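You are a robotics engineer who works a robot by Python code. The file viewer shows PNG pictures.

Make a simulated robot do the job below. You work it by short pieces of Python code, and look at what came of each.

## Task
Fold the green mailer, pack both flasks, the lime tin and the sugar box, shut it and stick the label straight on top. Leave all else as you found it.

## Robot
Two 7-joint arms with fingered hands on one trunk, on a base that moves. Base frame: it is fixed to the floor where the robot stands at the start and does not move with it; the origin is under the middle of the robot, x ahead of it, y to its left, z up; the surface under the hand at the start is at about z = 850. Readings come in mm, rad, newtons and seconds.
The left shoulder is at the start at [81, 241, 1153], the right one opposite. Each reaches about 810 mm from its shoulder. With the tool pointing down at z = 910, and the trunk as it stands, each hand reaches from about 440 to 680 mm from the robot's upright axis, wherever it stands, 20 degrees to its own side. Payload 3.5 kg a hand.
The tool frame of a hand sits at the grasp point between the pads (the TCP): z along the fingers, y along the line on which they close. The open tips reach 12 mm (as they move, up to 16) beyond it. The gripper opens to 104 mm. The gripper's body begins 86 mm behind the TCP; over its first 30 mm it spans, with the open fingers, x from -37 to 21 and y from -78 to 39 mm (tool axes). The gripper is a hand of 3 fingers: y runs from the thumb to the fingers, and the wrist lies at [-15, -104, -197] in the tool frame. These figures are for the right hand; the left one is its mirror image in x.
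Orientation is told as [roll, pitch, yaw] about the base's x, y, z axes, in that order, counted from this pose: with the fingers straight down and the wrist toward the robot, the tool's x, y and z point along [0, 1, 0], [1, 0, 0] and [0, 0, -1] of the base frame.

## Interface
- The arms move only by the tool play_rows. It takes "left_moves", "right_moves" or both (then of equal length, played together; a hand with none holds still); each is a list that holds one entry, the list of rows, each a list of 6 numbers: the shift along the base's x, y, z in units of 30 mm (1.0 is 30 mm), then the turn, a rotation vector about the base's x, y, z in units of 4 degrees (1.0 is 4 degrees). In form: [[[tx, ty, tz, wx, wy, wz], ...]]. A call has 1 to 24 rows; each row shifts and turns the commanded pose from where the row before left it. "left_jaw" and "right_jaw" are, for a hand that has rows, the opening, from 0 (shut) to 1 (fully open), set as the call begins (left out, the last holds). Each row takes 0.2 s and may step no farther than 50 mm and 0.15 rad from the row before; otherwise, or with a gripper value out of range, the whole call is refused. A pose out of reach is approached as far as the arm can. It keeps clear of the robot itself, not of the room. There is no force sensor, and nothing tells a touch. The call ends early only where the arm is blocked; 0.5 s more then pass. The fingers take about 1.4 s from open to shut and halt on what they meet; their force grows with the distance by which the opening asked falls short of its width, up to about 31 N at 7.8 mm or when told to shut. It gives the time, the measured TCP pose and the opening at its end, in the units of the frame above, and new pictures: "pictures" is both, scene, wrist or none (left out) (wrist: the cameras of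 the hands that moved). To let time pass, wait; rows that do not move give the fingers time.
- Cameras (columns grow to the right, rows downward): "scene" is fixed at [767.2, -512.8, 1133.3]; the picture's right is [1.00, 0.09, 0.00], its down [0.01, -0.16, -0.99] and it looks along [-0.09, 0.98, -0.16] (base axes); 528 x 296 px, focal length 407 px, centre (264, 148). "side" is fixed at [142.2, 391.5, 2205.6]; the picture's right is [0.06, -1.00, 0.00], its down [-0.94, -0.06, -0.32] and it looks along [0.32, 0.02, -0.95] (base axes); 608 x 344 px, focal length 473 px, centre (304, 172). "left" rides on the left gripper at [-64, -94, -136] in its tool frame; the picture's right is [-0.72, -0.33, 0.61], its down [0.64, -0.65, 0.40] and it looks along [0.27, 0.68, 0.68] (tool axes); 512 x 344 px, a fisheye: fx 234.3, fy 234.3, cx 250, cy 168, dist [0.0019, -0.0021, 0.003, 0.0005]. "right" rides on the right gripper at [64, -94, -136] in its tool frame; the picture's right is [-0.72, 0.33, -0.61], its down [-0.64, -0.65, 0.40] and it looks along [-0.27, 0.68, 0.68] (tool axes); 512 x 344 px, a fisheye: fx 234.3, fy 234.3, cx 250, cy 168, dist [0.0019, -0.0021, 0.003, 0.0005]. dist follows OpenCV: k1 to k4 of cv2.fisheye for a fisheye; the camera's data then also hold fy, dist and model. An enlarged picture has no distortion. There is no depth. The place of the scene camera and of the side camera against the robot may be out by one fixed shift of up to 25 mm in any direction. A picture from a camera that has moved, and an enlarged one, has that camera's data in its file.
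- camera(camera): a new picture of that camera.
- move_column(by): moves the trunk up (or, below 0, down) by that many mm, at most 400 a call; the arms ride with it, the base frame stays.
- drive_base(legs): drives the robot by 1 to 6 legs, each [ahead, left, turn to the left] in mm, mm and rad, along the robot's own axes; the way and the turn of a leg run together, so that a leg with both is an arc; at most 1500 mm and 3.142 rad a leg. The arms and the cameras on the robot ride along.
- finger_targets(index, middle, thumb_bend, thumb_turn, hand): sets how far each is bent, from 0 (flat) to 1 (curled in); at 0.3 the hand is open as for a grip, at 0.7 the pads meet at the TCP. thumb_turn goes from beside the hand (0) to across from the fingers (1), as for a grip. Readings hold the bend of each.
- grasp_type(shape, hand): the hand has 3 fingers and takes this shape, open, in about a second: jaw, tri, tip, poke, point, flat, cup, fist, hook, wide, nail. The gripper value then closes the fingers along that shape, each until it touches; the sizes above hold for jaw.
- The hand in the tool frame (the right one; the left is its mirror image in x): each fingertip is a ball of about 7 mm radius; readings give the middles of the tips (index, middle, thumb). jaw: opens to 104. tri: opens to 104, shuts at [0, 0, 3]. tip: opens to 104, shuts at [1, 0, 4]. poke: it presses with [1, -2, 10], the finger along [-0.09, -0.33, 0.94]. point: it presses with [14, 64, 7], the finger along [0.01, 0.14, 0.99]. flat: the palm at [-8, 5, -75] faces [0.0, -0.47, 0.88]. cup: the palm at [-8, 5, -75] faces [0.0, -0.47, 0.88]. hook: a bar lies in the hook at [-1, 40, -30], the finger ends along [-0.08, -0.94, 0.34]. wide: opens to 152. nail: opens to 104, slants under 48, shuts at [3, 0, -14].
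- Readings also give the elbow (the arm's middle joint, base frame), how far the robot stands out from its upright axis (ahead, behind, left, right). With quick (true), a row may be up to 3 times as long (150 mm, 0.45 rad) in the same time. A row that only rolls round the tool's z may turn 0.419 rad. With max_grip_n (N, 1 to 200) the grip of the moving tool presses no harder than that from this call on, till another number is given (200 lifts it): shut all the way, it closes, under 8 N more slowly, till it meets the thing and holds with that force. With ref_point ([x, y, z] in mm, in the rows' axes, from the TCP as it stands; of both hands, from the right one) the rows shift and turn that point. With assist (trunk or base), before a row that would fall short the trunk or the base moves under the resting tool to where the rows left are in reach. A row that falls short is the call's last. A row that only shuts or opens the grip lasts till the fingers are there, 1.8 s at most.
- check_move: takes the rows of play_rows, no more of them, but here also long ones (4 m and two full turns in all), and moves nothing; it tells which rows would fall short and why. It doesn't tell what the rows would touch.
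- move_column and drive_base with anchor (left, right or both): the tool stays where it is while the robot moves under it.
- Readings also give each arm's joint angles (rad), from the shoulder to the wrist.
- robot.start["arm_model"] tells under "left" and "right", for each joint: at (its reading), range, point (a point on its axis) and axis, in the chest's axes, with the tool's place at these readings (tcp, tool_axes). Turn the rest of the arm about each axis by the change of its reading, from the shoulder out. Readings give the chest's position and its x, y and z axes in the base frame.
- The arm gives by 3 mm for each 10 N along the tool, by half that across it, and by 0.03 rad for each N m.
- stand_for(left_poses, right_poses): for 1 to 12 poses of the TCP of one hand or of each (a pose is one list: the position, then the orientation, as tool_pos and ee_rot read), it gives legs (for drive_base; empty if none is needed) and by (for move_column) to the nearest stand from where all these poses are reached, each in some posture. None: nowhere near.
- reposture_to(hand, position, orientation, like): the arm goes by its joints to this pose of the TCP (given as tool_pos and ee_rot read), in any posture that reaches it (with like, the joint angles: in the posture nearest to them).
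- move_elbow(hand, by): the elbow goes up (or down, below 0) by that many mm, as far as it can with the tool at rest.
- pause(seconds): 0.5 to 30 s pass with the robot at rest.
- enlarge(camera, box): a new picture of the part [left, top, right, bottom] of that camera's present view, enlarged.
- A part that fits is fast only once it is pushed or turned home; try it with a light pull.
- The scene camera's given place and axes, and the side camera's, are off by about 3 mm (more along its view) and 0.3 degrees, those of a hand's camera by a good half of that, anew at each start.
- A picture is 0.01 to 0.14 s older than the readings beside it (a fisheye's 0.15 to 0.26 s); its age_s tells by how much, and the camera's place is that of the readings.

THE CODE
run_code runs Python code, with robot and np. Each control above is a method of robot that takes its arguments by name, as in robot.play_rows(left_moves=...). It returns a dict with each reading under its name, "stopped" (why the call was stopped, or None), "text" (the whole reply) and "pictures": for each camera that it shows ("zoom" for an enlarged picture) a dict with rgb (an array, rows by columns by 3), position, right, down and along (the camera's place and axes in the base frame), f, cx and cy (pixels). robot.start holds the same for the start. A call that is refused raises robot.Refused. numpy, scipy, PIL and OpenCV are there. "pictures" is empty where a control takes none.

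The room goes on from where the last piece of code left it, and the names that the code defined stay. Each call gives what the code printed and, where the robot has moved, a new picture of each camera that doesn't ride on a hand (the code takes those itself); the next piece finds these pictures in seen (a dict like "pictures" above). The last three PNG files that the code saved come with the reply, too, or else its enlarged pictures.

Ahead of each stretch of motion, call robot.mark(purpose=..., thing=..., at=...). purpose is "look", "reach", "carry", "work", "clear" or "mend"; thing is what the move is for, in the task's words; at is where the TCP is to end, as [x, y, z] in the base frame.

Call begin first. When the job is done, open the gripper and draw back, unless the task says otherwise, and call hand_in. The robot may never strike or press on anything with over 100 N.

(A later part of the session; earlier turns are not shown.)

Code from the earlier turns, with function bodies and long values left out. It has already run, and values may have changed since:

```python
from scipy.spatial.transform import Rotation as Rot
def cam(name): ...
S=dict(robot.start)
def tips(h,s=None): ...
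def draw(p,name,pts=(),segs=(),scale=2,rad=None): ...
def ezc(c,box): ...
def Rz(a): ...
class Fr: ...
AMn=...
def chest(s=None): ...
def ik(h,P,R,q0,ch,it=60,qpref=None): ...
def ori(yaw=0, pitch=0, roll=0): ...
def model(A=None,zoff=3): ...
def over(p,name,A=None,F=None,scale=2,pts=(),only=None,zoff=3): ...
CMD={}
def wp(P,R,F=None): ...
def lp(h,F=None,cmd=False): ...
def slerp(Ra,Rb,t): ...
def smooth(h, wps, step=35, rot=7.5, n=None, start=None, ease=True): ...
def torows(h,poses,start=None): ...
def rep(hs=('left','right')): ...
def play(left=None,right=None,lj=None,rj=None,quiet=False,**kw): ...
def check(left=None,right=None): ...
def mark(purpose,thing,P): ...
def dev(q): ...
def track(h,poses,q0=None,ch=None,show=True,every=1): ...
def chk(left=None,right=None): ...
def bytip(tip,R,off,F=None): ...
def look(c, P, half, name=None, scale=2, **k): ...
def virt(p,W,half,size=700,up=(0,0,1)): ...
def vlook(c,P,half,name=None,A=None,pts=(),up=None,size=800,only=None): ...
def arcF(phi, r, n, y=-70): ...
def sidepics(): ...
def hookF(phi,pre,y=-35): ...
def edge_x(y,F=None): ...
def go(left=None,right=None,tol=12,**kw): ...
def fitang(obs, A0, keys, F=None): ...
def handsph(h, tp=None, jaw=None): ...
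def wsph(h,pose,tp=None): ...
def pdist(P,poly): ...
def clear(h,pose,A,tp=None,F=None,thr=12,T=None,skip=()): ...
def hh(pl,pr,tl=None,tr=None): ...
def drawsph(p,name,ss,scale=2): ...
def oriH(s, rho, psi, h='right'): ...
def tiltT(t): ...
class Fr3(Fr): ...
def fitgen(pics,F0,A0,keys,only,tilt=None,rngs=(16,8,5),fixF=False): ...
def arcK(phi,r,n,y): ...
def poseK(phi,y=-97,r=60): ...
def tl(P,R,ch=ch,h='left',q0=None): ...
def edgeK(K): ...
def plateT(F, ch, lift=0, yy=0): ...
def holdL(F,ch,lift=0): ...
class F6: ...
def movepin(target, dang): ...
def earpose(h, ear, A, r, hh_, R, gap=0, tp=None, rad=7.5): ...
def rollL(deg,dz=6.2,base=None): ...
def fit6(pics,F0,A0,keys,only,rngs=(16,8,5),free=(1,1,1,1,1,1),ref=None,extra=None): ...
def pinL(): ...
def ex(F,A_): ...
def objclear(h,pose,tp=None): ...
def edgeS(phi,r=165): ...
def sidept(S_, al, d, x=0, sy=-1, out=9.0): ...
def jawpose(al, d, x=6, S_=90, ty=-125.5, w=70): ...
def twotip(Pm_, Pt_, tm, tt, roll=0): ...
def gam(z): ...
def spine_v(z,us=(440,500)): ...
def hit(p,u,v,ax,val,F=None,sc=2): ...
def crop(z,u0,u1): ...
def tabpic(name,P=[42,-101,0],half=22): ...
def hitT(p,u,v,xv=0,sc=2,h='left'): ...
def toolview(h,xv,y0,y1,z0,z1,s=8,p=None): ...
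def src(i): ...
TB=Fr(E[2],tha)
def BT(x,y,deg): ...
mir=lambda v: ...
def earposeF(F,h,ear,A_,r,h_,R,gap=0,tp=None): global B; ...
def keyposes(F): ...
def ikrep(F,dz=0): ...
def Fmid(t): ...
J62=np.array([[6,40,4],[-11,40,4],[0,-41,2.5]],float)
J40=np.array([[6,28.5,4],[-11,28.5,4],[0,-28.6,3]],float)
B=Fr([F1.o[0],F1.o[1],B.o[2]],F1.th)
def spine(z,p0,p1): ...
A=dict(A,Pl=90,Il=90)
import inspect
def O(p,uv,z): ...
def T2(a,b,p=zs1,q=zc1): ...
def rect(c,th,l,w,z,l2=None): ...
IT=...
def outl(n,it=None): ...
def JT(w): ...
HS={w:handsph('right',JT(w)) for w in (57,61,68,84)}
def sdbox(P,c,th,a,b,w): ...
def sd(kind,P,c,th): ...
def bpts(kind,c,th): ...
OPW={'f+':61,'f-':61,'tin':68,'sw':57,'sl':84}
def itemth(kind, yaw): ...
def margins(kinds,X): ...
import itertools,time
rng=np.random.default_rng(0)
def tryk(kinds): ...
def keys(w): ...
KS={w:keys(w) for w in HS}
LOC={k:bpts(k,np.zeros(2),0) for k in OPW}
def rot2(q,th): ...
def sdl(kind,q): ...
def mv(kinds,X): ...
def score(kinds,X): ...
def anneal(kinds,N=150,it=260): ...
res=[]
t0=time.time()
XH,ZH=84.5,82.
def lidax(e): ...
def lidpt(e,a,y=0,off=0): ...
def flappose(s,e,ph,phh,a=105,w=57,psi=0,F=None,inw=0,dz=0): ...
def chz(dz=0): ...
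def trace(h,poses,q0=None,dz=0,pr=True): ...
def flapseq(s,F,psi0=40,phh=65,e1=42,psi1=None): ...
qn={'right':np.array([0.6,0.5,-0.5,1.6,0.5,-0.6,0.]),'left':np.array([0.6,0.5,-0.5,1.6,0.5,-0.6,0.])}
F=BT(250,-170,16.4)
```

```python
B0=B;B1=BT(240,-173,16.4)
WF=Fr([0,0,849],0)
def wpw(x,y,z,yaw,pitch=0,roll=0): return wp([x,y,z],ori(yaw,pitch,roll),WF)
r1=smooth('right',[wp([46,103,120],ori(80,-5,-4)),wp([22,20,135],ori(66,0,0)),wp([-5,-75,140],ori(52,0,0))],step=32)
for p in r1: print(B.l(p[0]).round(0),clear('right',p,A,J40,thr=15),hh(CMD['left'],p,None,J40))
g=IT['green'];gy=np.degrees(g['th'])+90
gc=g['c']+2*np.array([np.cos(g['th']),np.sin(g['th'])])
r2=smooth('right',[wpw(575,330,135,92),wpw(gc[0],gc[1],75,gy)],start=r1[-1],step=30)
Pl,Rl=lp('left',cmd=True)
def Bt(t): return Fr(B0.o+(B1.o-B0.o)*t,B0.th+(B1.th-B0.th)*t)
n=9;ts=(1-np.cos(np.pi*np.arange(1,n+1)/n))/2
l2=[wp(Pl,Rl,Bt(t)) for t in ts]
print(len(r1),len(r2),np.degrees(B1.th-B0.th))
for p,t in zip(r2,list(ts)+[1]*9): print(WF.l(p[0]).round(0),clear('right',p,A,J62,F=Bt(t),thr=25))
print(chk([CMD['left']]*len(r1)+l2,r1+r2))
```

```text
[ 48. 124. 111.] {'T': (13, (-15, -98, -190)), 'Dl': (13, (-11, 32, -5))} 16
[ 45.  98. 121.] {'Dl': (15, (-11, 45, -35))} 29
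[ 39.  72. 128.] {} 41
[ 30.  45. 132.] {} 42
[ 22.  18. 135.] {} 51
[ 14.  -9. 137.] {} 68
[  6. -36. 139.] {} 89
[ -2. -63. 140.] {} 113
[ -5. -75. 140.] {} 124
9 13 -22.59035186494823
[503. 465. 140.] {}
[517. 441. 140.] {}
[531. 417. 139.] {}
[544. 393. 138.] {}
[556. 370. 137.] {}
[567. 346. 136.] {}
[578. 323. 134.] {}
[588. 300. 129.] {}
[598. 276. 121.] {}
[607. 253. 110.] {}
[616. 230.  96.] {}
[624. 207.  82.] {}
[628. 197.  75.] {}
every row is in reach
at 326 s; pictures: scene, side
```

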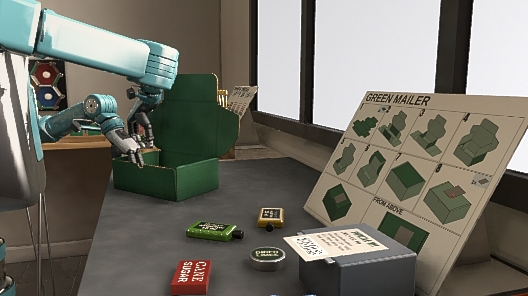

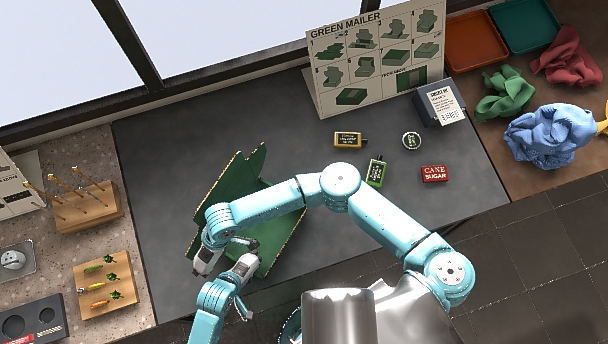

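```python
mark('reach','green flask',r2[-1][0])
rr=smooth('right',[wp([46,103,120],ori(80,-5,-4)),wp([22,20,135],ori(66,0,0)),wp([-5,-75,140],ori(52,0,0)),wpw(575,330,135,92),wpw(gc[0],gc[1],75,gy)],step=34)
print(len(rr))
go([CMD['left']]*5,rr[:5],lj=0,max_grip_n=15)
print(tips('left'))
n=len(rr)-5;ts=(1-np.cos(np.pi*np.arange(1,n+1)/n))/2
l2=[wp(Pl,Rl,Bt(t)) for t in ts]
mark('carry','green mailer',l2[-1][0])
go(l2,rr[5:],rj=0.68)
B=B1
F1,A1=fit6([ezc('side',[150,120,330,290]),ezc('scene',[110,120,260,220]),ezc('scene',[130,55,280,150])],F6(B.o,B.R),A,['F','K','L'],['F','Sr','Dl','Dr','T','L'],rngs=(24,14,8,5),free=(1,1,0,0,0,1))
p=cam('right');draw(p,'a.png',segs=sum([outl(n) for n in IT],[]))
over(ezc('side',[150,120,330,290]),'b.png',A1,F1)
over(ezc('scene',[110,55,290,220]),'c.png',A1,F1)
```

```text
19
left pos [-36.5 114.6  18.1] ypr [-84.7   0.3   0.2] meas-cmd [ 2.5 -1.5 -0.4] 0.4 w 7.6 q [ 0.36  0.56 -0.69  2.18  0.73 -1.3  -0.15] elb [-116.  474.  134.]
right pos [ 19.4   7.8 135.7] ypr [64.  -0.2 -0.2] meas-cmd [ 1.   1.  -0.4] 0.3 w 41.7 q [ 1.39  0.46 -1.38  1.69  1.54 -1.05 -0.36] elb [-226. -272.  316.]
[[323.417 533.433 863.374]
 [330.906 549.368 863.63 ]
 [307.738 546.266 863.474]]
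left pos [90.2 93.8 18.5] ypr [-107.3    0.2    0.2] meas-cmd [ 0.9 -0.5  0. ] 0.2 w 8.2 q [ 0.77  0.45 -0.7   1.5   1.24 -1.36 -0.89] elb [-33. 411. 180.]
right pos [-189.7 -326.7   75.2] ypr [15.7 -0.4 -0.1] meas-cmd [-0.8  3.5  0.2] 0.4 w 69.7 q [ 1.08  1.63 -1.4   2.03  1.66 -0.57 -0.41] elb [-541. -354.  383.]
pos [-0.5 -3.2  0. ] rot xyz [0.   0.   1.82] {'F': 85.0, 'K': 82.7, 'L': 2.7} n [142, 66, 47] med 0.37
at 331 s; pictures: scene, side, a.png, b.png, c.png
```

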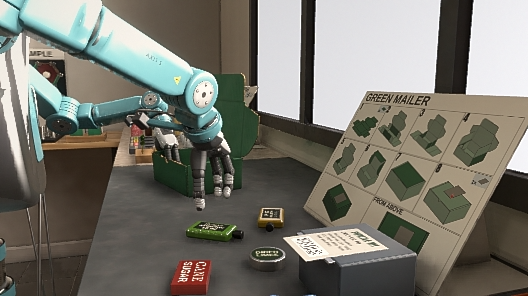

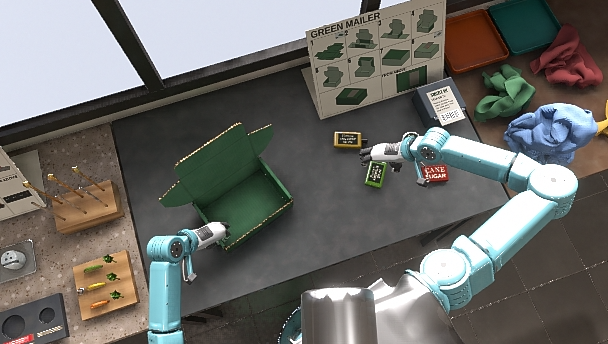

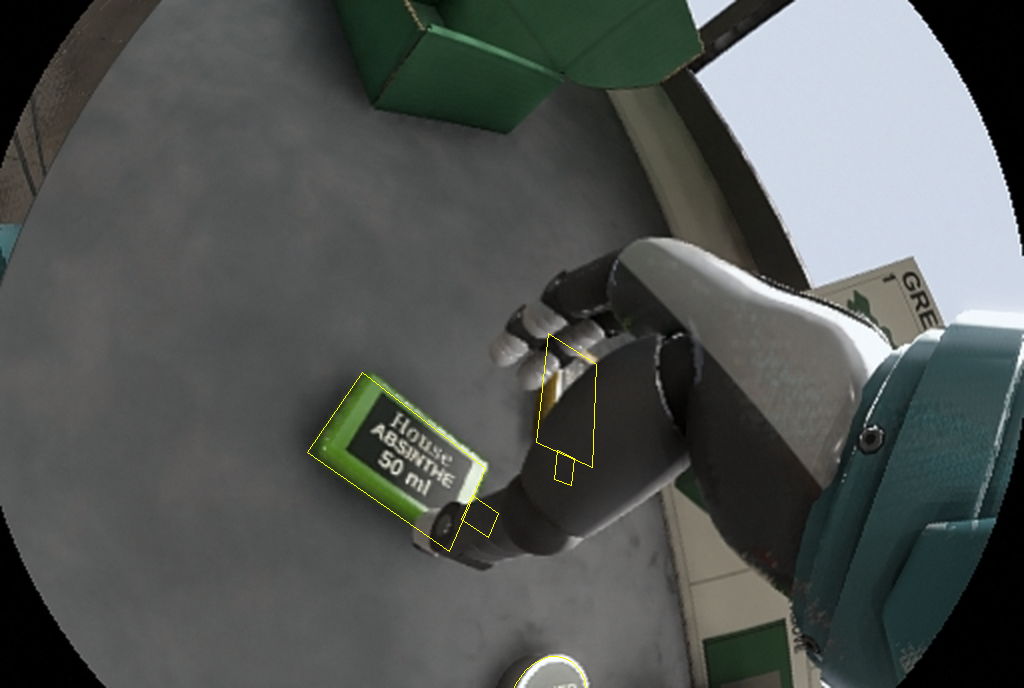

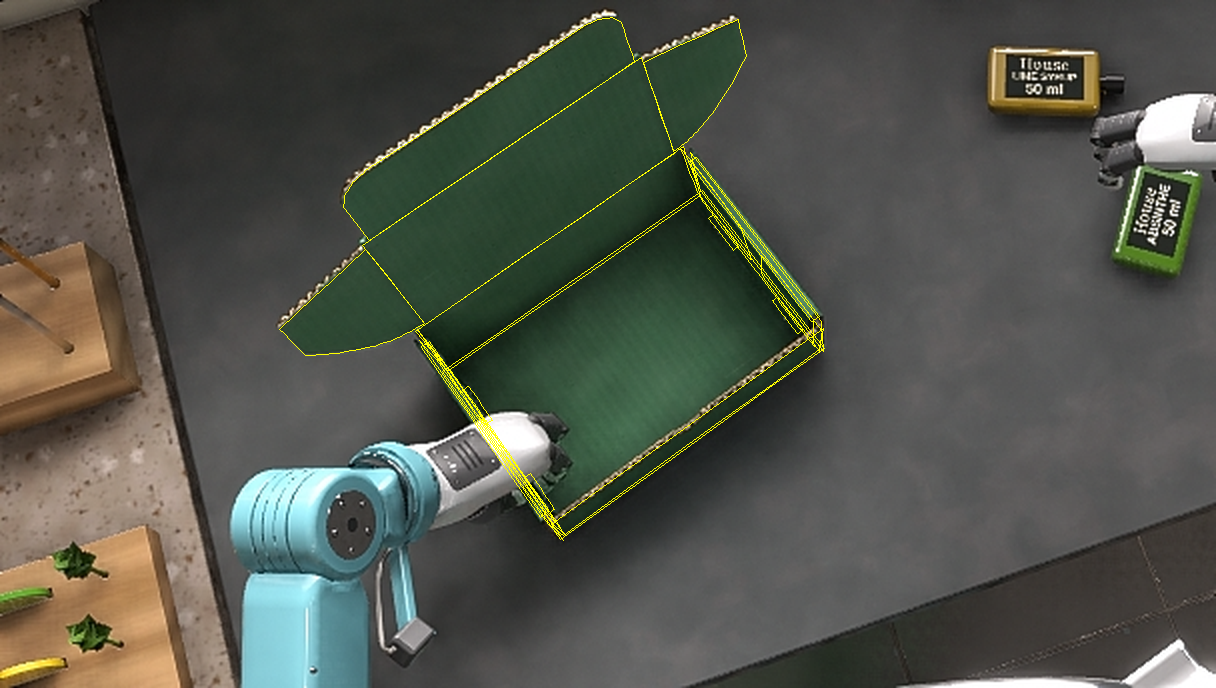

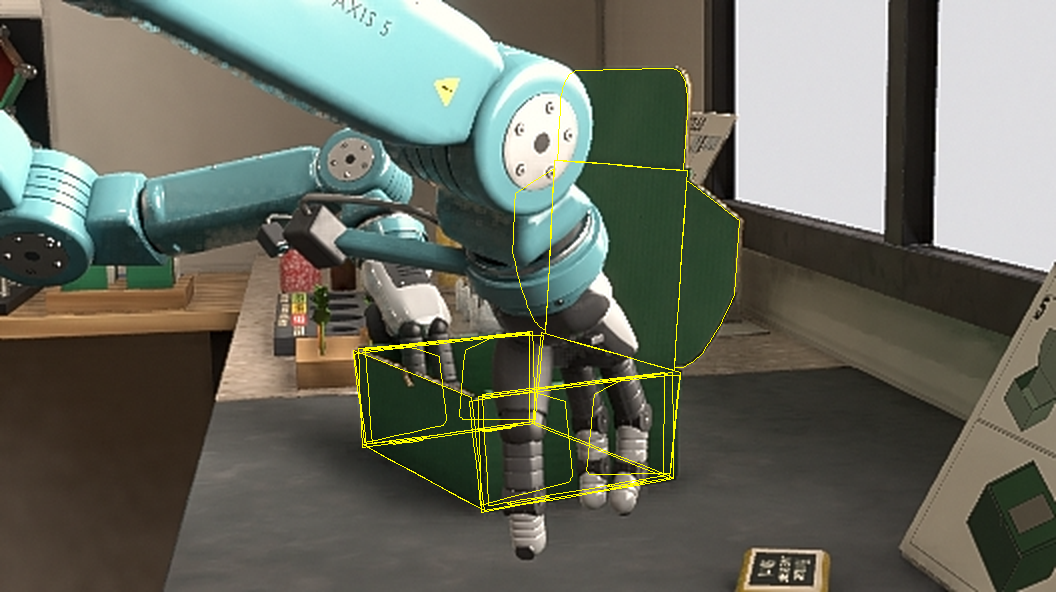

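```python
B=Fr([F1.o[0],F1.o[1],849.],F1.th);A.update(A1);rep()
Pl,Rl=lp('left',cmd=True);Pm=lp('left')[0]
l3=[CMD['left']]+[wp([Pl[0],Pl[1]-1,z],Rl) for z in(32,58,86,106)]
tl=JT(30)
for p in l3: print(B.l(p[0]).round(0),clear('left',p,A,tl,thr=10))
r3=[wpw(gc[0],gc[1],z,gy) for z in(60,42,27,17,13.5)]
mark('reach','green flask',r3[-1][0])
go(l3,r3,lj=0.21)
print(tips('right').round(1))
p=cam('right');draw(p,'a.png',segs=sum([outl(n) for n in IT],[]))
z=ezc('scene',[170,190,270,250]);draw(z,'b.png',segs=outl('green'),pts=tips('right'),rad=7)
```

```text
left pos [-33.8 120.3  18.5] ypr [-86.5   0.2   0.2] meas-cmd [ 1.  -0.2  0. ] 0.2 w 8.2 q [ 0.77  0.45 -0.7   1.5   1.24 -1.36 -0.89] elb [-261.  373.  180.]
right pos [-146.4 -372.1   75.2] ypr [36.4 -0.4 -0.1] meas-cmd [-2.   3.   0.2] 0.4 w 69.7 q [ 1.08  1.63 -1.4   2.03  1.66 -0.57 -0.41] elb [-465. -522.  383.]
[-35. 120.  18.] {'base': (2, (-6, 22, 4)), 'Fl': (4, (11, 22, 4)), 'Sl': (7, (11, 22, 4)), 'Pl': (8, (-12, 30, -64)), 'Il': (1, (11, 22, 4)), 'table': (6, (-6, 22, 4))}
[-35. 119.  32.] {'Fl': (5, (11, 22, 4)), 'Sl': (8, (11, 22, 4)), 'Il': (2, (11, 22, 4))}
[-35. 119.  58.] {'Fl': (5, (11, 22, 4)), 'Sl': (8, (11, 22, 4)), 'Il': (2, (11, 22, 4))}
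[-35. 119.  86.] {'Fl': (6, (11, 22, 4)), 'Sl': (8, (11, 22, 4)), 'Pl': (2, (11, 22, 4)), 'Il': (2, (11, 22, 4))}
[-35. 119. 106.] {}
left pos [-32.6 119.1 105.1] ypr [-86.3   0.1   0.3] meas-cmd [ 2.2 -0.4 -0.9] 0.4 w 33.4 q [ 0.89  0.48 -0.66  1.64  1.3  -1.51 -0.72] elb [-240.  379.  206.]
right pos [-142.8 -373.9   12.9] ypr [36.6 -0.5 -0.1] meas-cmd [ 1.5  1.1 -0.6] 0.5 w 69.8 q [ 0.98  1.52 -1.47  1.91  1.63 -0.42 -0.46] elb [-445. -517.  361.]
[[631.7 241.7 857.3]
 [648.5 239.1 857.9]
 [618.9 157.5 858.9]]
at 332 s; pictures: scene, side, a.png, b.png
```

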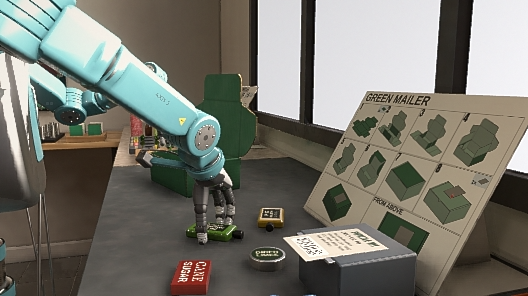

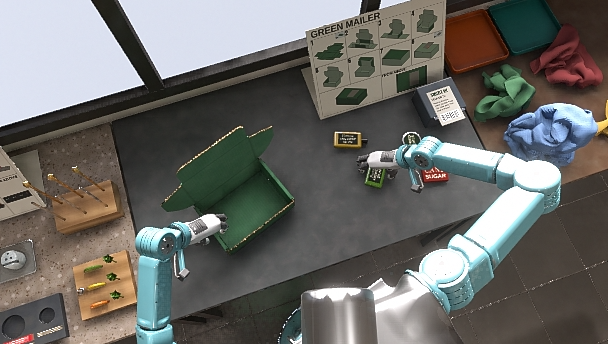

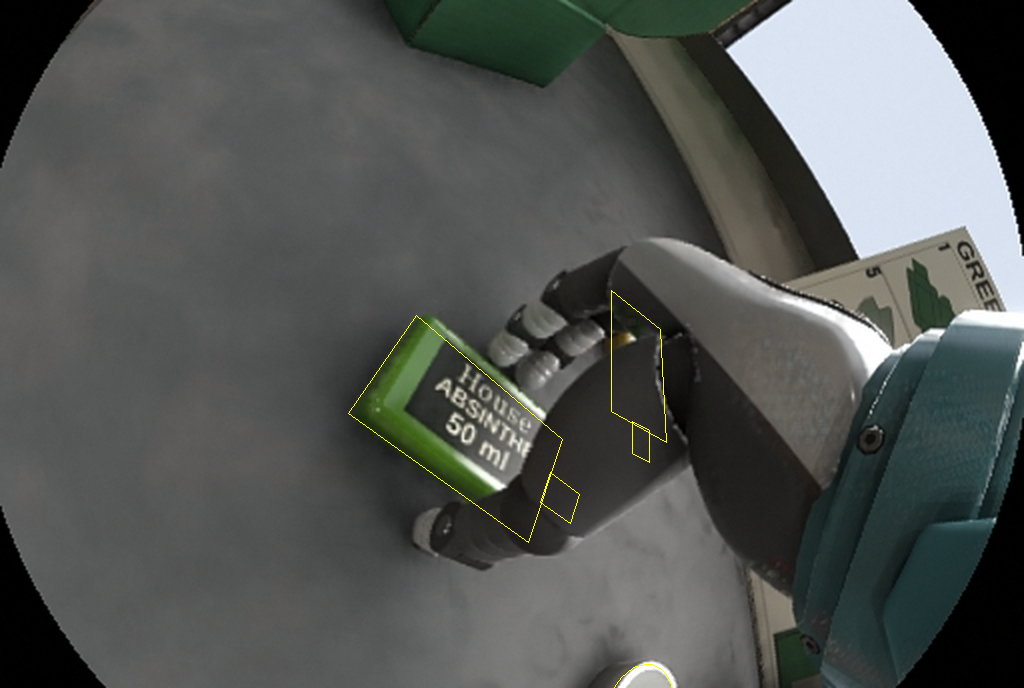

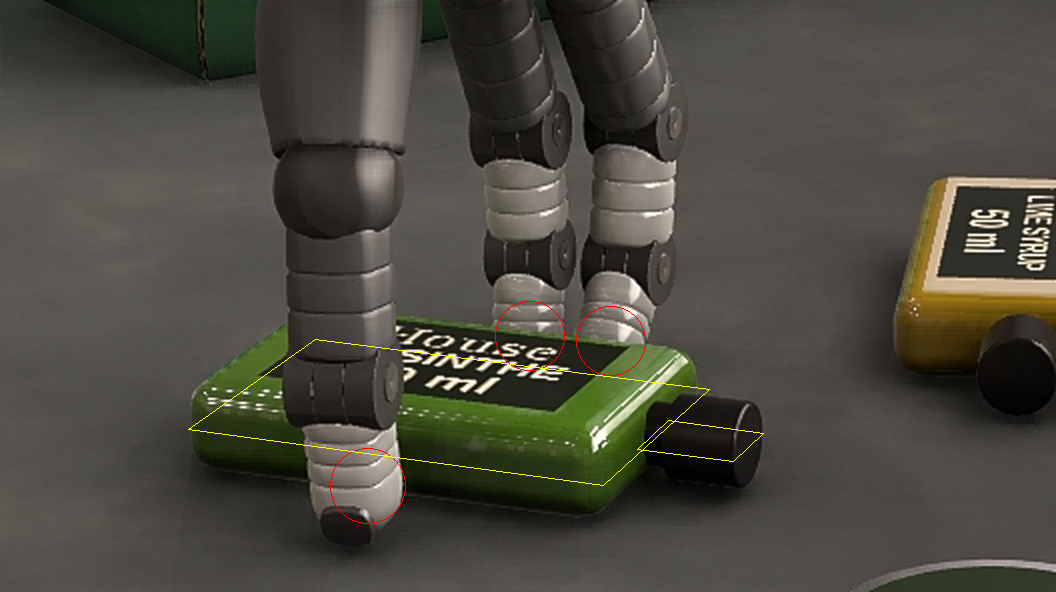

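```python
go(None,[CMD['right']],rj=0,max_grip_n=15)
print(np.round(S['right_fingertips'],1))
def refit(keys=('F','K','L'),only=('F','Sr','Dl','Dr','T','L'),rngs=(14,8,5),show=None,apply=True):
    global B
    ps=[look('side',[10,0,110],210),look('scene',[0,0,50],140),look('scene',[90,0,220],140)]
    F1,A1=fit6(ps,F6(B.o,B.R),A,list(keys),list(only),rngs=rngs,free=(1,1,0,0,0,1))
    if apply: B=Fr([F1.o[0],F1.o[1],849.],F1.th);A.update(A1)
    if show: over(ps[0],show,A1,F1)
    return ps
ps=refit(show='a.png')
print(TB.l(B.o),np.degrees(B.th-TB.th))
p=cam('left');over(p,'b.png',A)
```

```text
right pos [-143.1 -374.4   12.6] ypr [36.6 -0.6 -0.1] meas-cmd [ 1.3  0.7 -0.9] 0.6 w 47.2 q [ 0.98  1.52 -1.47  1.91  1.63 -0.42 -0.46] elb [-445. -517.  361.]
[[  6.4  29.4   3.7]
 [-11.3  30.    3.7]
 [  0.2 -32.2   3.1]]
pos [-7.3 -2.5  0. ] rot xyz [0.   0.   1.77] {'F': 95.7, 'K': 86.0, 'L': -0.6} n [57, 28, 33] med 0.28 
[ 234.343 -180.855    0.   ] 19.981018712145648
at 334 s; pictures: scene, side, a.png, b.png
```

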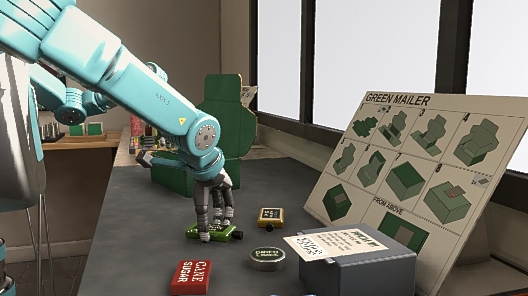

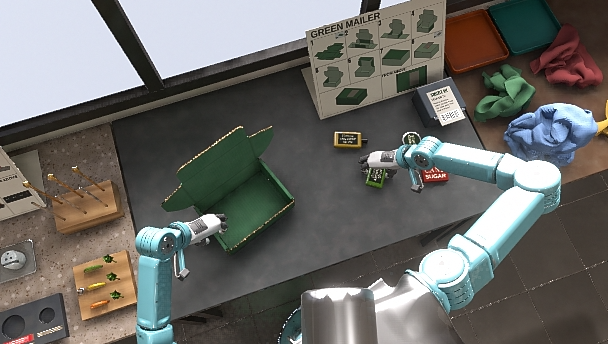

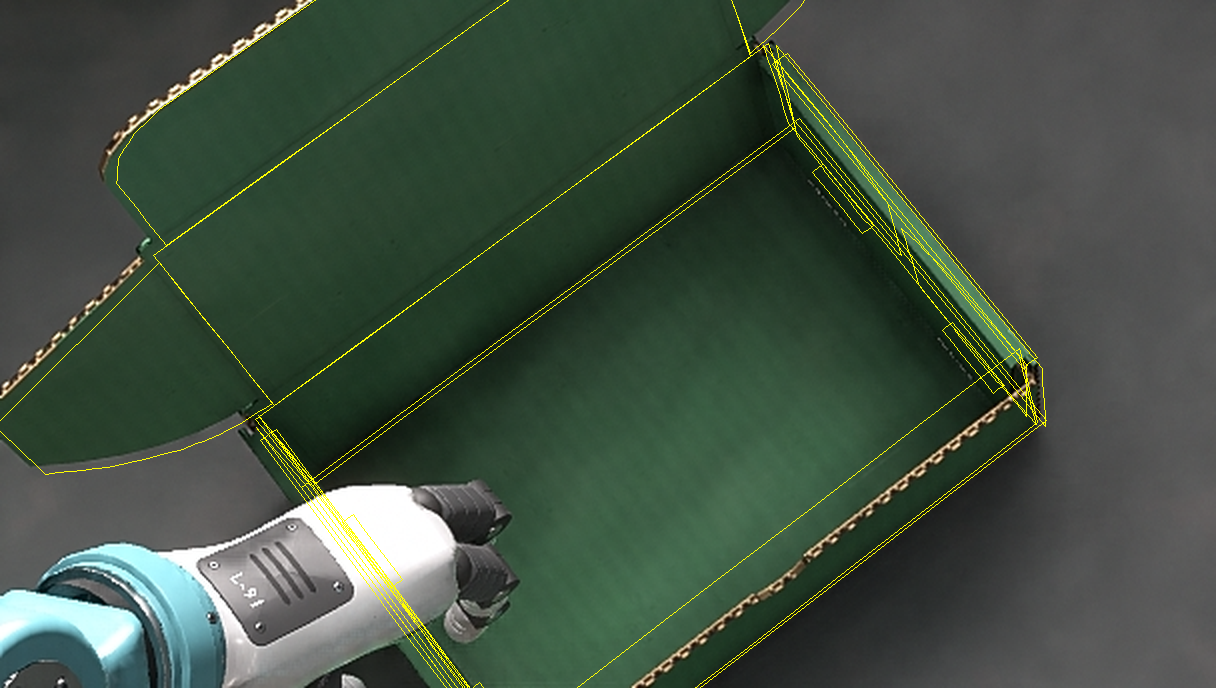

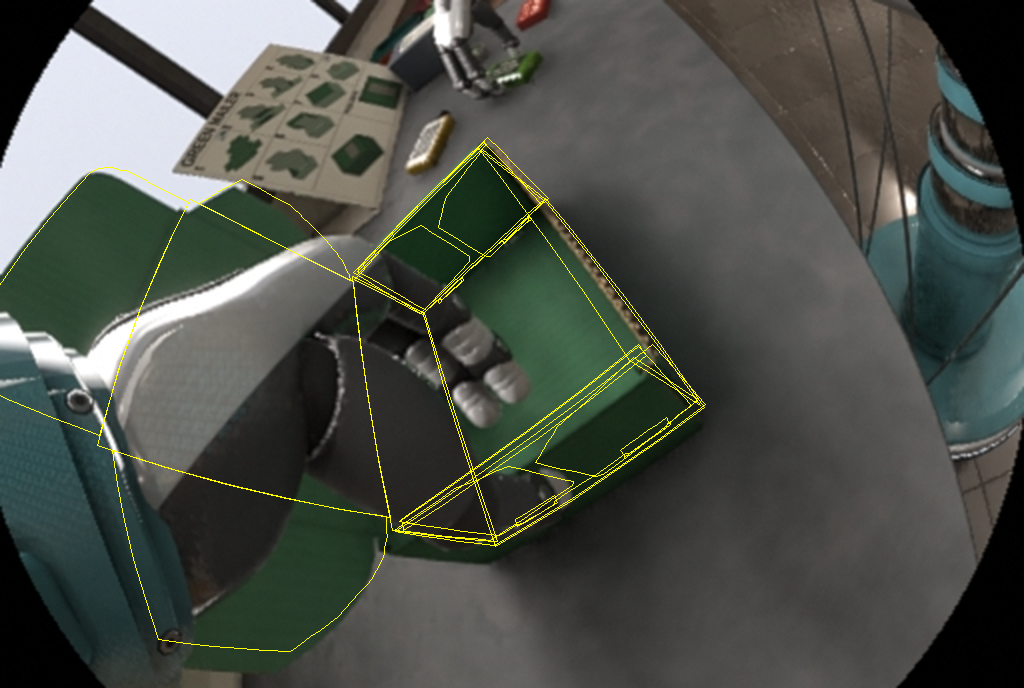

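```python
A.update(F=85,K=83.5,L=2)
def refit(keys=('K','L'),only=('F','Sr','Dl','Dr','T','L'),rngs=(30,16,8,5),show=None,apply=True,half=370):
    global B
    ps=[look('side',[20,0,110],half),look('scene',[0,0,50],170),look('scene',[90,0,200],230)]
    F1,A1=fit6(ps,F6(B.o,B.R),A,list(keys),list(only),rngs=rngs,free=(1,1,0,0,0,1))
    if apply: B=Fr([F1.o[0],F1.o[1],849.],F1.th);A.update(A1)
    if show: over(ps[0],show,A1,F1)
    return ps
B=Fr(B.w([5,6,0]),B.th-0.015)
ps=refit(show='a.png')
print(TB.l(B.o),np.degrees(B.th-TB.th))
over(ps[1],'b.png',A);over(ps[2],'c.png',A)
```

```text
pos [-5.1 -2.8  0. ] rot xyz [0.   0.   0.59] {'K': 82.3, 'L': 4.4} n [138, 46, 62] med 0.44 
[ 233.099 -177.851    0.   ] 19.706645825029216
at 334 s; pictures: a.png, b.png, c.png
```

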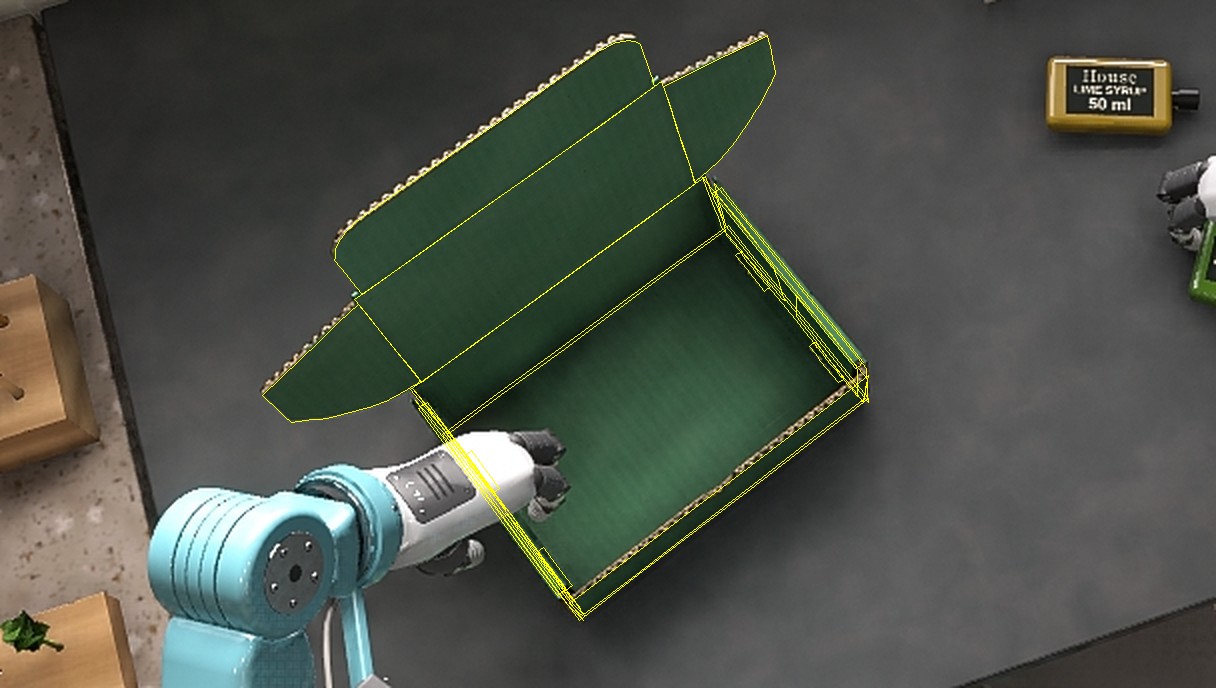

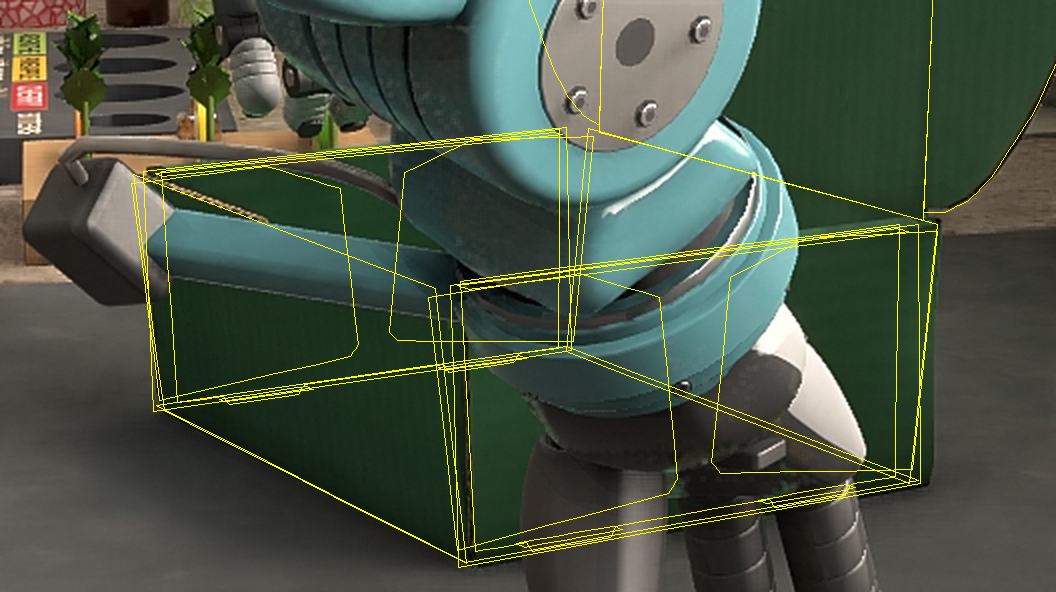

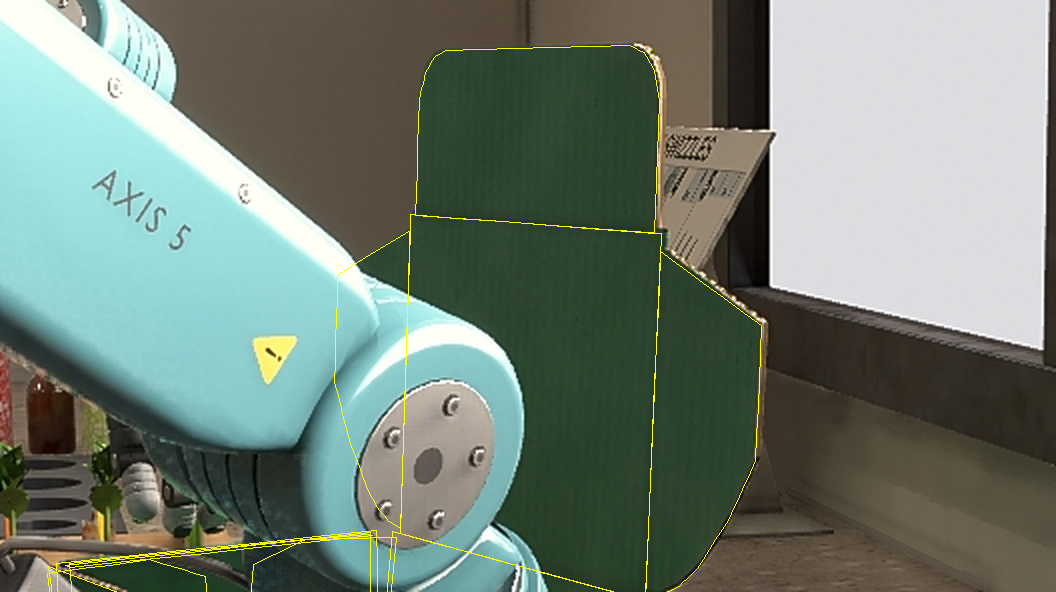

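```python
A.update(F=85,K=84.5,L=1.5);B=Fr(B.w([3.5,0,0]),B.th)
ps=refit(keys=('L',),rngs=(6,4),show='a.png');over(ps[1],'b.png',A)
def hs(s,q,psi=0,roll=0):
    # handshake orientation (box frame): q yaw from sideways toward backward, psi fingers down
    q=np.radians(q);k=np.radians(psi);ty=np.array([np.cos(q),s*np.sin(q),0]);tz=np.array([np.sin(q),-s*np.cos(q),0]);tz=tz*np.cos(k)-np.array([0,0,1.])*np.sin(k)
    return np.c_[np.cross(ty,tz),ty,tz]@Rz(np.radians(roll))
T47=np.array(S['right_fingertips'],float)
Pg=B.l(CMD['right'][0])
r4=smooth('right',[wpw(gc[0]-2,gc[1]+4,50,gy+2),wp([-75,-235,122],ori(58)),wp([-12,-70,128],ori(82)),wp([4,25,112],ori(90)),wp([5,38,70],ori(90))],step=36)
r4+=[wp([5,38,z],ori(90)) for z in(48,30,20,16.3)]
l4=smooth('left',[wp([-35,150,135],slerp(ori(-86),hs(1,35),0.25)),wp([-15,215,195],hs(1,35))],step=25,n=len(r4)-6)
print(len(r4),len(l4))
def itemclear(pose,kind='f'):
    pts=np.array([[x,y,z] for x in(-64,-44,40) for y in((-8,8) if x<-50 else(-25.5,25.5)) for z in(13.5,-5)]) if kind=='f' else np.array([[x,y,13.5] for x in(-37,37) for y in(-29,29)])
    P=B.l(pose[0]+pts@pose[1].T);o={}
    for n,poly in model(A,1.5).items():
        if n in('F','K','L','Il','Ir','Sr','Pr','Dr'):
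            d=pdist(P,poly).min()-1.5
            if d<15:o[n]=round(float(d))
    return o
for i,p in enumerate(r4):
    pl=l4[min(i,len(l4)-1)];print(B.l(p[0]).round(0),clear('right',p,A,T47,thr=14,skip=('base',)),itemclear(p),hh(pl,p,JT(33),T47),clear('left',pl,A,JT(33),thr=14))
print(chk(l4,r4))
```

```text
pos [-3.4 -1.9  0. ] rot xyz [0.   0.   0.37] {'L': 1.5} n [125, 44, 63] med 0.48 
21 15
[-149. -367.   38.] {} {} 423 {}
[-145. -360.   62.] {} {} 425 {}
[-135. -341.   81.] {} {} 413 {}
[-119. -314.   98.] {} {} 391 {}
[-101. -283.  111.] {} {} 364 {}
[ -83. -251.  120.] {} {} 339 {}
[ -69. -223.  123.] {} {} 318 {}
[ -56. -194.  125.] {} {} 298 {}
[ -44. -164.  126.] {} {} 277 {}
[ -32. -134.  127.] {} {} 256 {}
[ -22. -102.  128.] {} {} 230 {}
[-12. -72. 128.] {} {} 203 {}
[ -5. -37. 126.] {} {} 173 {}
[  1.  -1. 121.] {} {} 143 {}
[  4.  24. 113.] {} {} 123 {}
[ 5. 35. 88.] {} {'K': 13, 'L': 14} 119 {}
[ 5. 38. 70.] {} {'K': 11} 121 {}
[ 5. 38. 48.] {'Pl': (13, (-11, 47, -35)), 'Il': (13, (-11, 47, -35))} {'K': 9} 128 {}
[ 5. 38. 30.] {'Il': (13, (-11, 47, -35))} {'K': 7} 136 {}
[ 5. 38. 20.] {'Il': (13, (-11, 47, -35)), 'table': (7, (0, -32, 3))} {'K': 6} 141 {}
[ 5. 38. 16.] {'Il': (13, (-11, 47, -35)), 'table': (4, (0, -32, 3))} {'K': 6} 143 {}
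every row is in reach
at 334 s; pictures: scene, side, a.png, b.png
```

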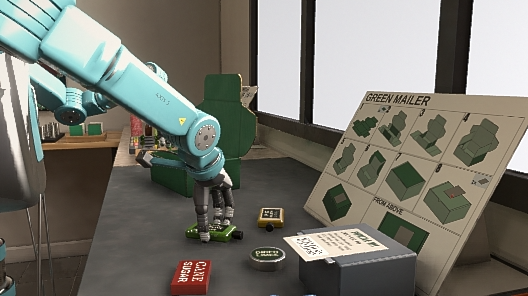

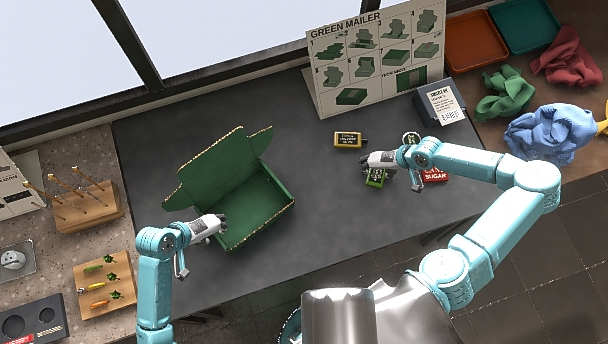

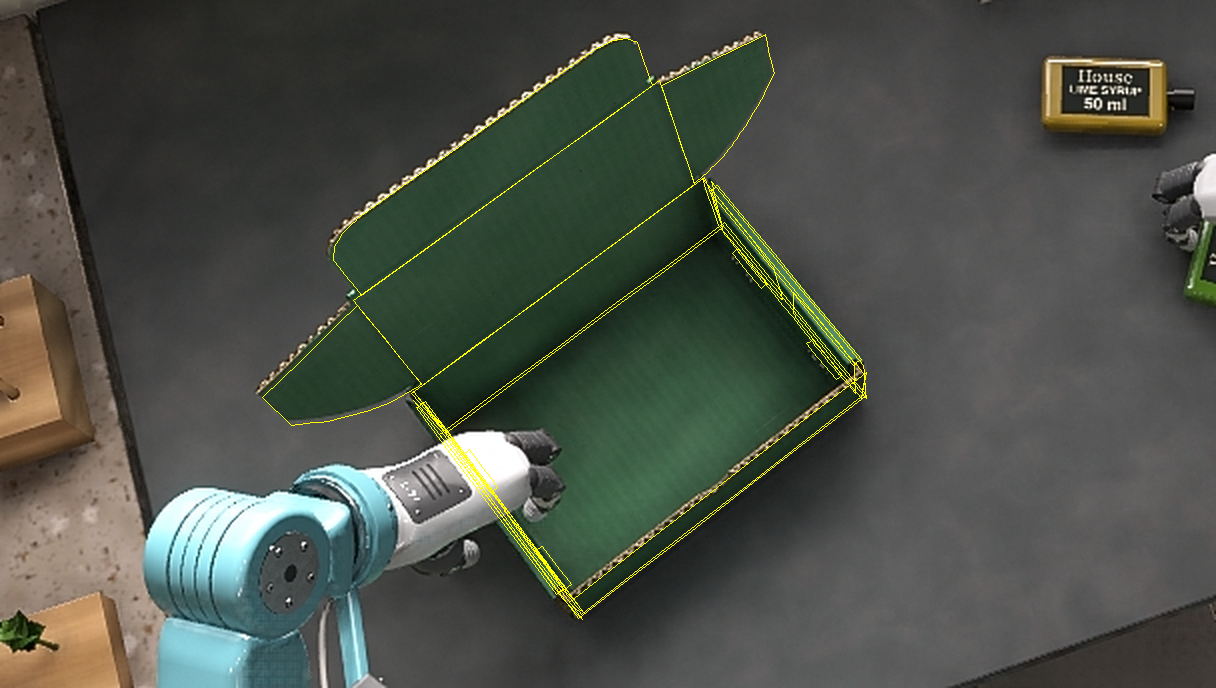

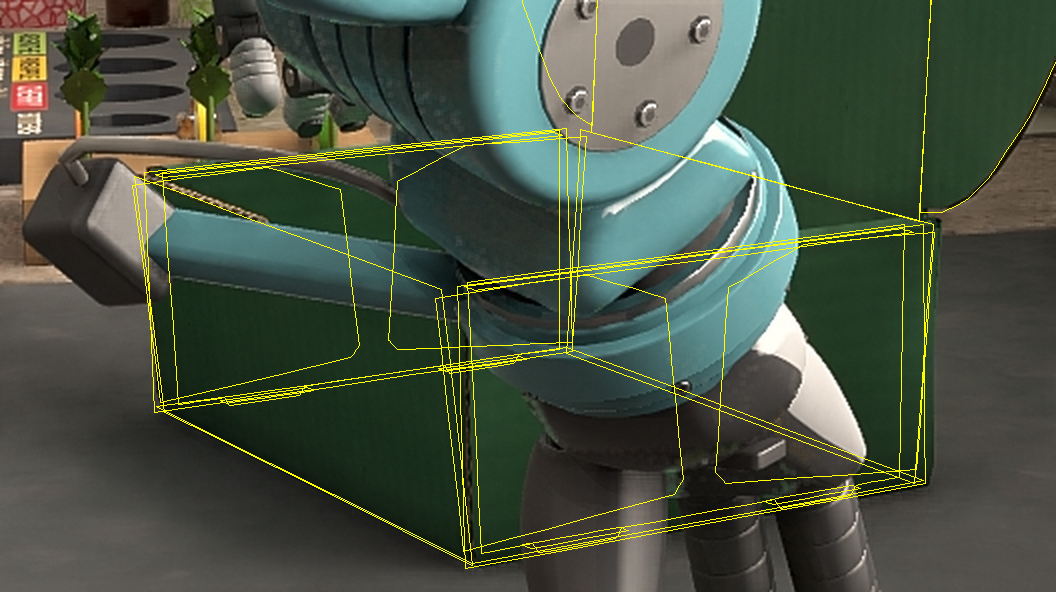

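```python
B=Fr(B.w([1.5,2,0]),B.th)
r4=smooth('right',[wpw(gc[0]-2,gc[1]+4,50,gy+2),wp([-75,-235,122],ori(58)),wp([-14,-70,128],ori(82)),wp([0,25,112],ori(90)),wp([0,38,70],ori(90))],step=36,ease=False)
r4+=[wp([0,38,z],ori(90)) for z in(46,29,20,16.5)]
mark('carry','green flask',r4[-1][0])
go(l4,r4)
p=cam('right');over(p,'a.png',A)
z=look('side',[0,0,40],260,'b.png')
```

```text
Traceback (most recent call last):
  File "code217", line 6, in <module>
    go(l4,r4)
    ~~^^^^^^^
  File "code41", line 6, in go
    r=play(left,right,**kw)
  File "code16", line 65, in play
    r=upd(robot.play_rows(**a))
          ~~~~~~~~~~~~~~~^^^^^
Refused: row 2 steps farther than a row can; nothing moved
at 334 s; pictures: scene, side
```

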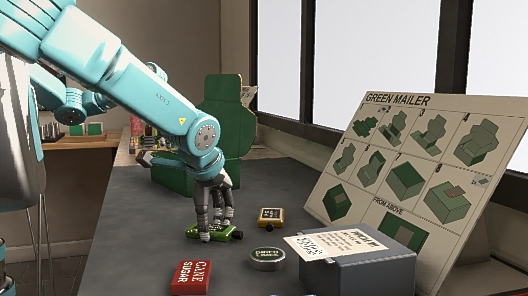

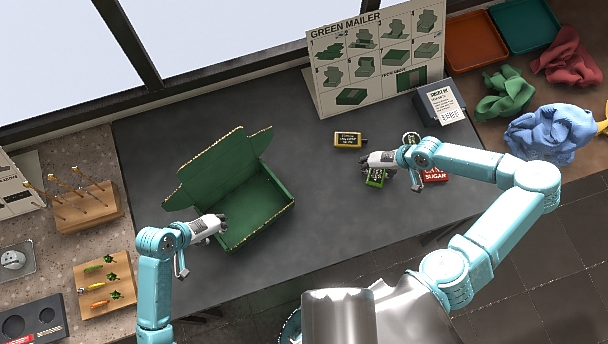

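```python
print(np.degrees(Rot.from_matrix(hs(1,35)@ori(-86).T).as_rotvec()))
l4=smooth('left',[wp([-35,150,135],slerp(ori(-86),hs(1,35),0.25)),wp([-15,215,195],hs(1,35))],step=25,rot=7.3)
print(len(l4),len(r4))
o=trace('left',l4[::3]+l4[-1:]);
for x in o: print(round(x[0]),round(x[2],2),x[4].round(2),B.l(x[5]).round(0))
```

```text
[-94.803  45.219  91.418]
22 20
0 0.53 [ 0.87  0.5  -0.62  1.66  1.34 -1.48 -0.67] [-227.  395.  203.]
0 0.67 [ 0.7   0.6  -0.45  1.75  1.46 -1.34 -0.52] [-264.  425.  187.]
0 0.7 [ 0.52  0.64 -0.28  1.82  1.55 -1.17 -0.37] [-305.  443.  169.]
0 0.63 [ 0.32  0.64 -0.13  1.88  1.61 -0.99 -0.23] [-349.  448.  151.]
0 0.55 [ 0.14  0.58 -0.01  1.96  1.6  -0.8  -0.05] [-393.  440.  133.]
0 0.46 [-0.01  0.5   0.06  2.06  1.48 -0.6   0.23] [-432.  423.  119.]
0 0.36 [-0.1   0.34  0.1   2.16  1.13 -0.49  0.67] [-463.  381.  101.]
0 0.28 [-0.12  0.06  0.17  2.23  0.81 -0.56  0.95] [-477.  304.   85.]
0 0.28 [-0.12  0.06  0.17  2.23  0.81 -0.56  0.95] [-477.  304.   85.]
at 334 s; pictures: none, as the robot has not moved
```

```python
mark('carry','green flask',r4[-1][0])
go(l4,r4)
p=cam('right');over(p,'a.png',A)
z=look('side',[0,0,40],260,'b.png')
```

```text
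left pos [-15.  215.1 196.5] ypr [ 47.  -11.8 -89.7] meas-cmd [0.  0.1 1.5] 0.3 w 32.9 q [-0.11  0.05  0.17  2.23  0.8  -0.57  0.95] elb [-479.  300.   84.]
right pos [-1.1 39.3 16.2] ypr [89.9 -0.2  0.1] meas-cmd [-1.1  1.3 -0.3] 0.3 w 45.6 q [ 1.26  0.16 -1.43  1.03  1.7  -0.99 -0.96] elb [-194. -241.  269.]
at 339 s; pictures: scene, side, a.png, b.png
```

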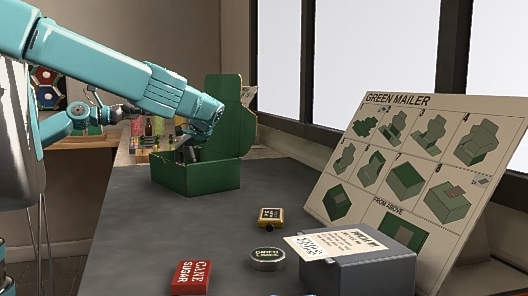

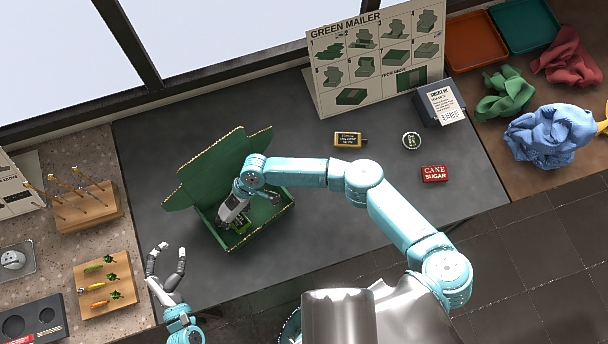

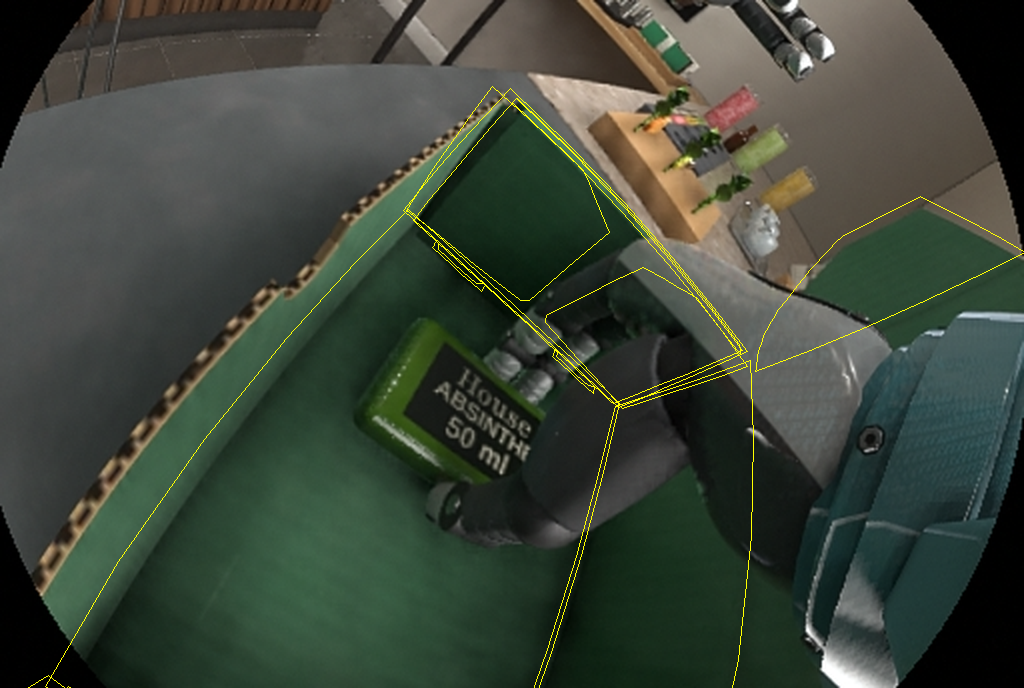

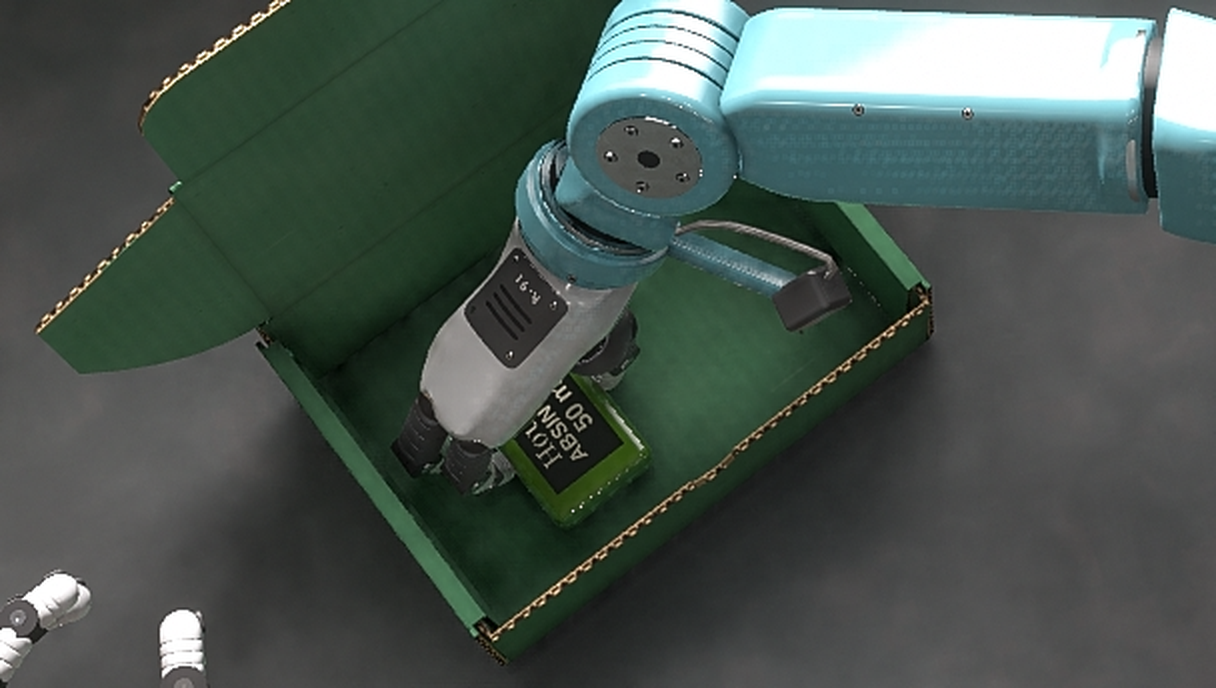

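```python
y_=IT['yellow'];yy=np.degrees(y_['th'])+90;yc=y_['c']+2*np.array([np.cos(y_['th']),np.sin(y_['th'])])
Py=B.l([yc[0],yc[1],849]);yb=yy-np.degrees(B.th);print(Py,yb)
r5=[wp([0,38,z],ori(90)) for z in(30,58)]
r5+=smooth('right',[wp([-3,34,100],ori(84)),wp([-14,-40,135],ori(55)),wp([-14,-160,135],ori(15)),wp([Py[0]-8,Py[1]+25,95],ori(yb+12)),wp([Py[0],Py[1],55],ori(yb))],step=38,rot=8,start=r5[-1],ease=False)
r5+=[wp([Py[0],Py[1],z],ori(yb)) for z in(33,19,13.8)]
for p in r5:
    c=clear('right',p,A,JT(66),thr=14,skip=('base',))
    if c: print(B.l(p[0]).round(0),c)
print(len(r5),chk(None,r5))
mark('clear','green flask',r5[3][0])
go(None,[CMD['right']],rj=0.64)
mark('reach','yellow flask',r5[-1][0])
go(None,r5)
print(tips('right').round(1))
p=cam('right');draw(p,'a.png',segs=sum([outl(n) for n in IT],[]))
z=ezc('scene',[220,185,320,245]);draw(z,'b.png',segs=outl('yellow'),pts=tips('right'),rad=7)
```

```text
[ -17.863 -376.382    0.   ] -40.89743798339764
[-0. 38. 30.] {'Kl': (13, (-11, 50, -37)), 'Pl': (14, (-11, 46, -46)), 'Il': (9, (-11, 50, -37))}
[-0. 38. 58.] {'Pl': (12, (-11, 48, -26)), 'Il': (12, (-11, 48, -26))}
[ -18. -376.   19.] {'table': (6, (6, 40, 4))}
[ -18. -376.   14.] {'table': (1, (6, 40, 4))}
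24 every row is in reach
right pos [-0.9 39.1 15.7] ypr [89.9 -0.2  0.1] meas-cmd [-0.9  1.1 -0.8] 0.3 w 69.8 q [ 1.26  0.16 -1.43  1.03  1.7  -0.99 -0.96] elb [-197. -240.  266.]
right pos [ -18.6 -374.5   13.1] ypr [-41.   -0.3   0.1] meas-cmd [-0.8  1.9 -0.7] 0.4 w 68.5 q [ 1.17  1.04 -1.49  1.72  0.58 -1.21  1.6 ] elb [-330. -458.  303.]
[[768.4 290.1 857.8]
 [767.6 272.7 857.5]
 [685.4 283.1 859.7]]
at 346 s; pictures: scene, side, a.png, b.png
```

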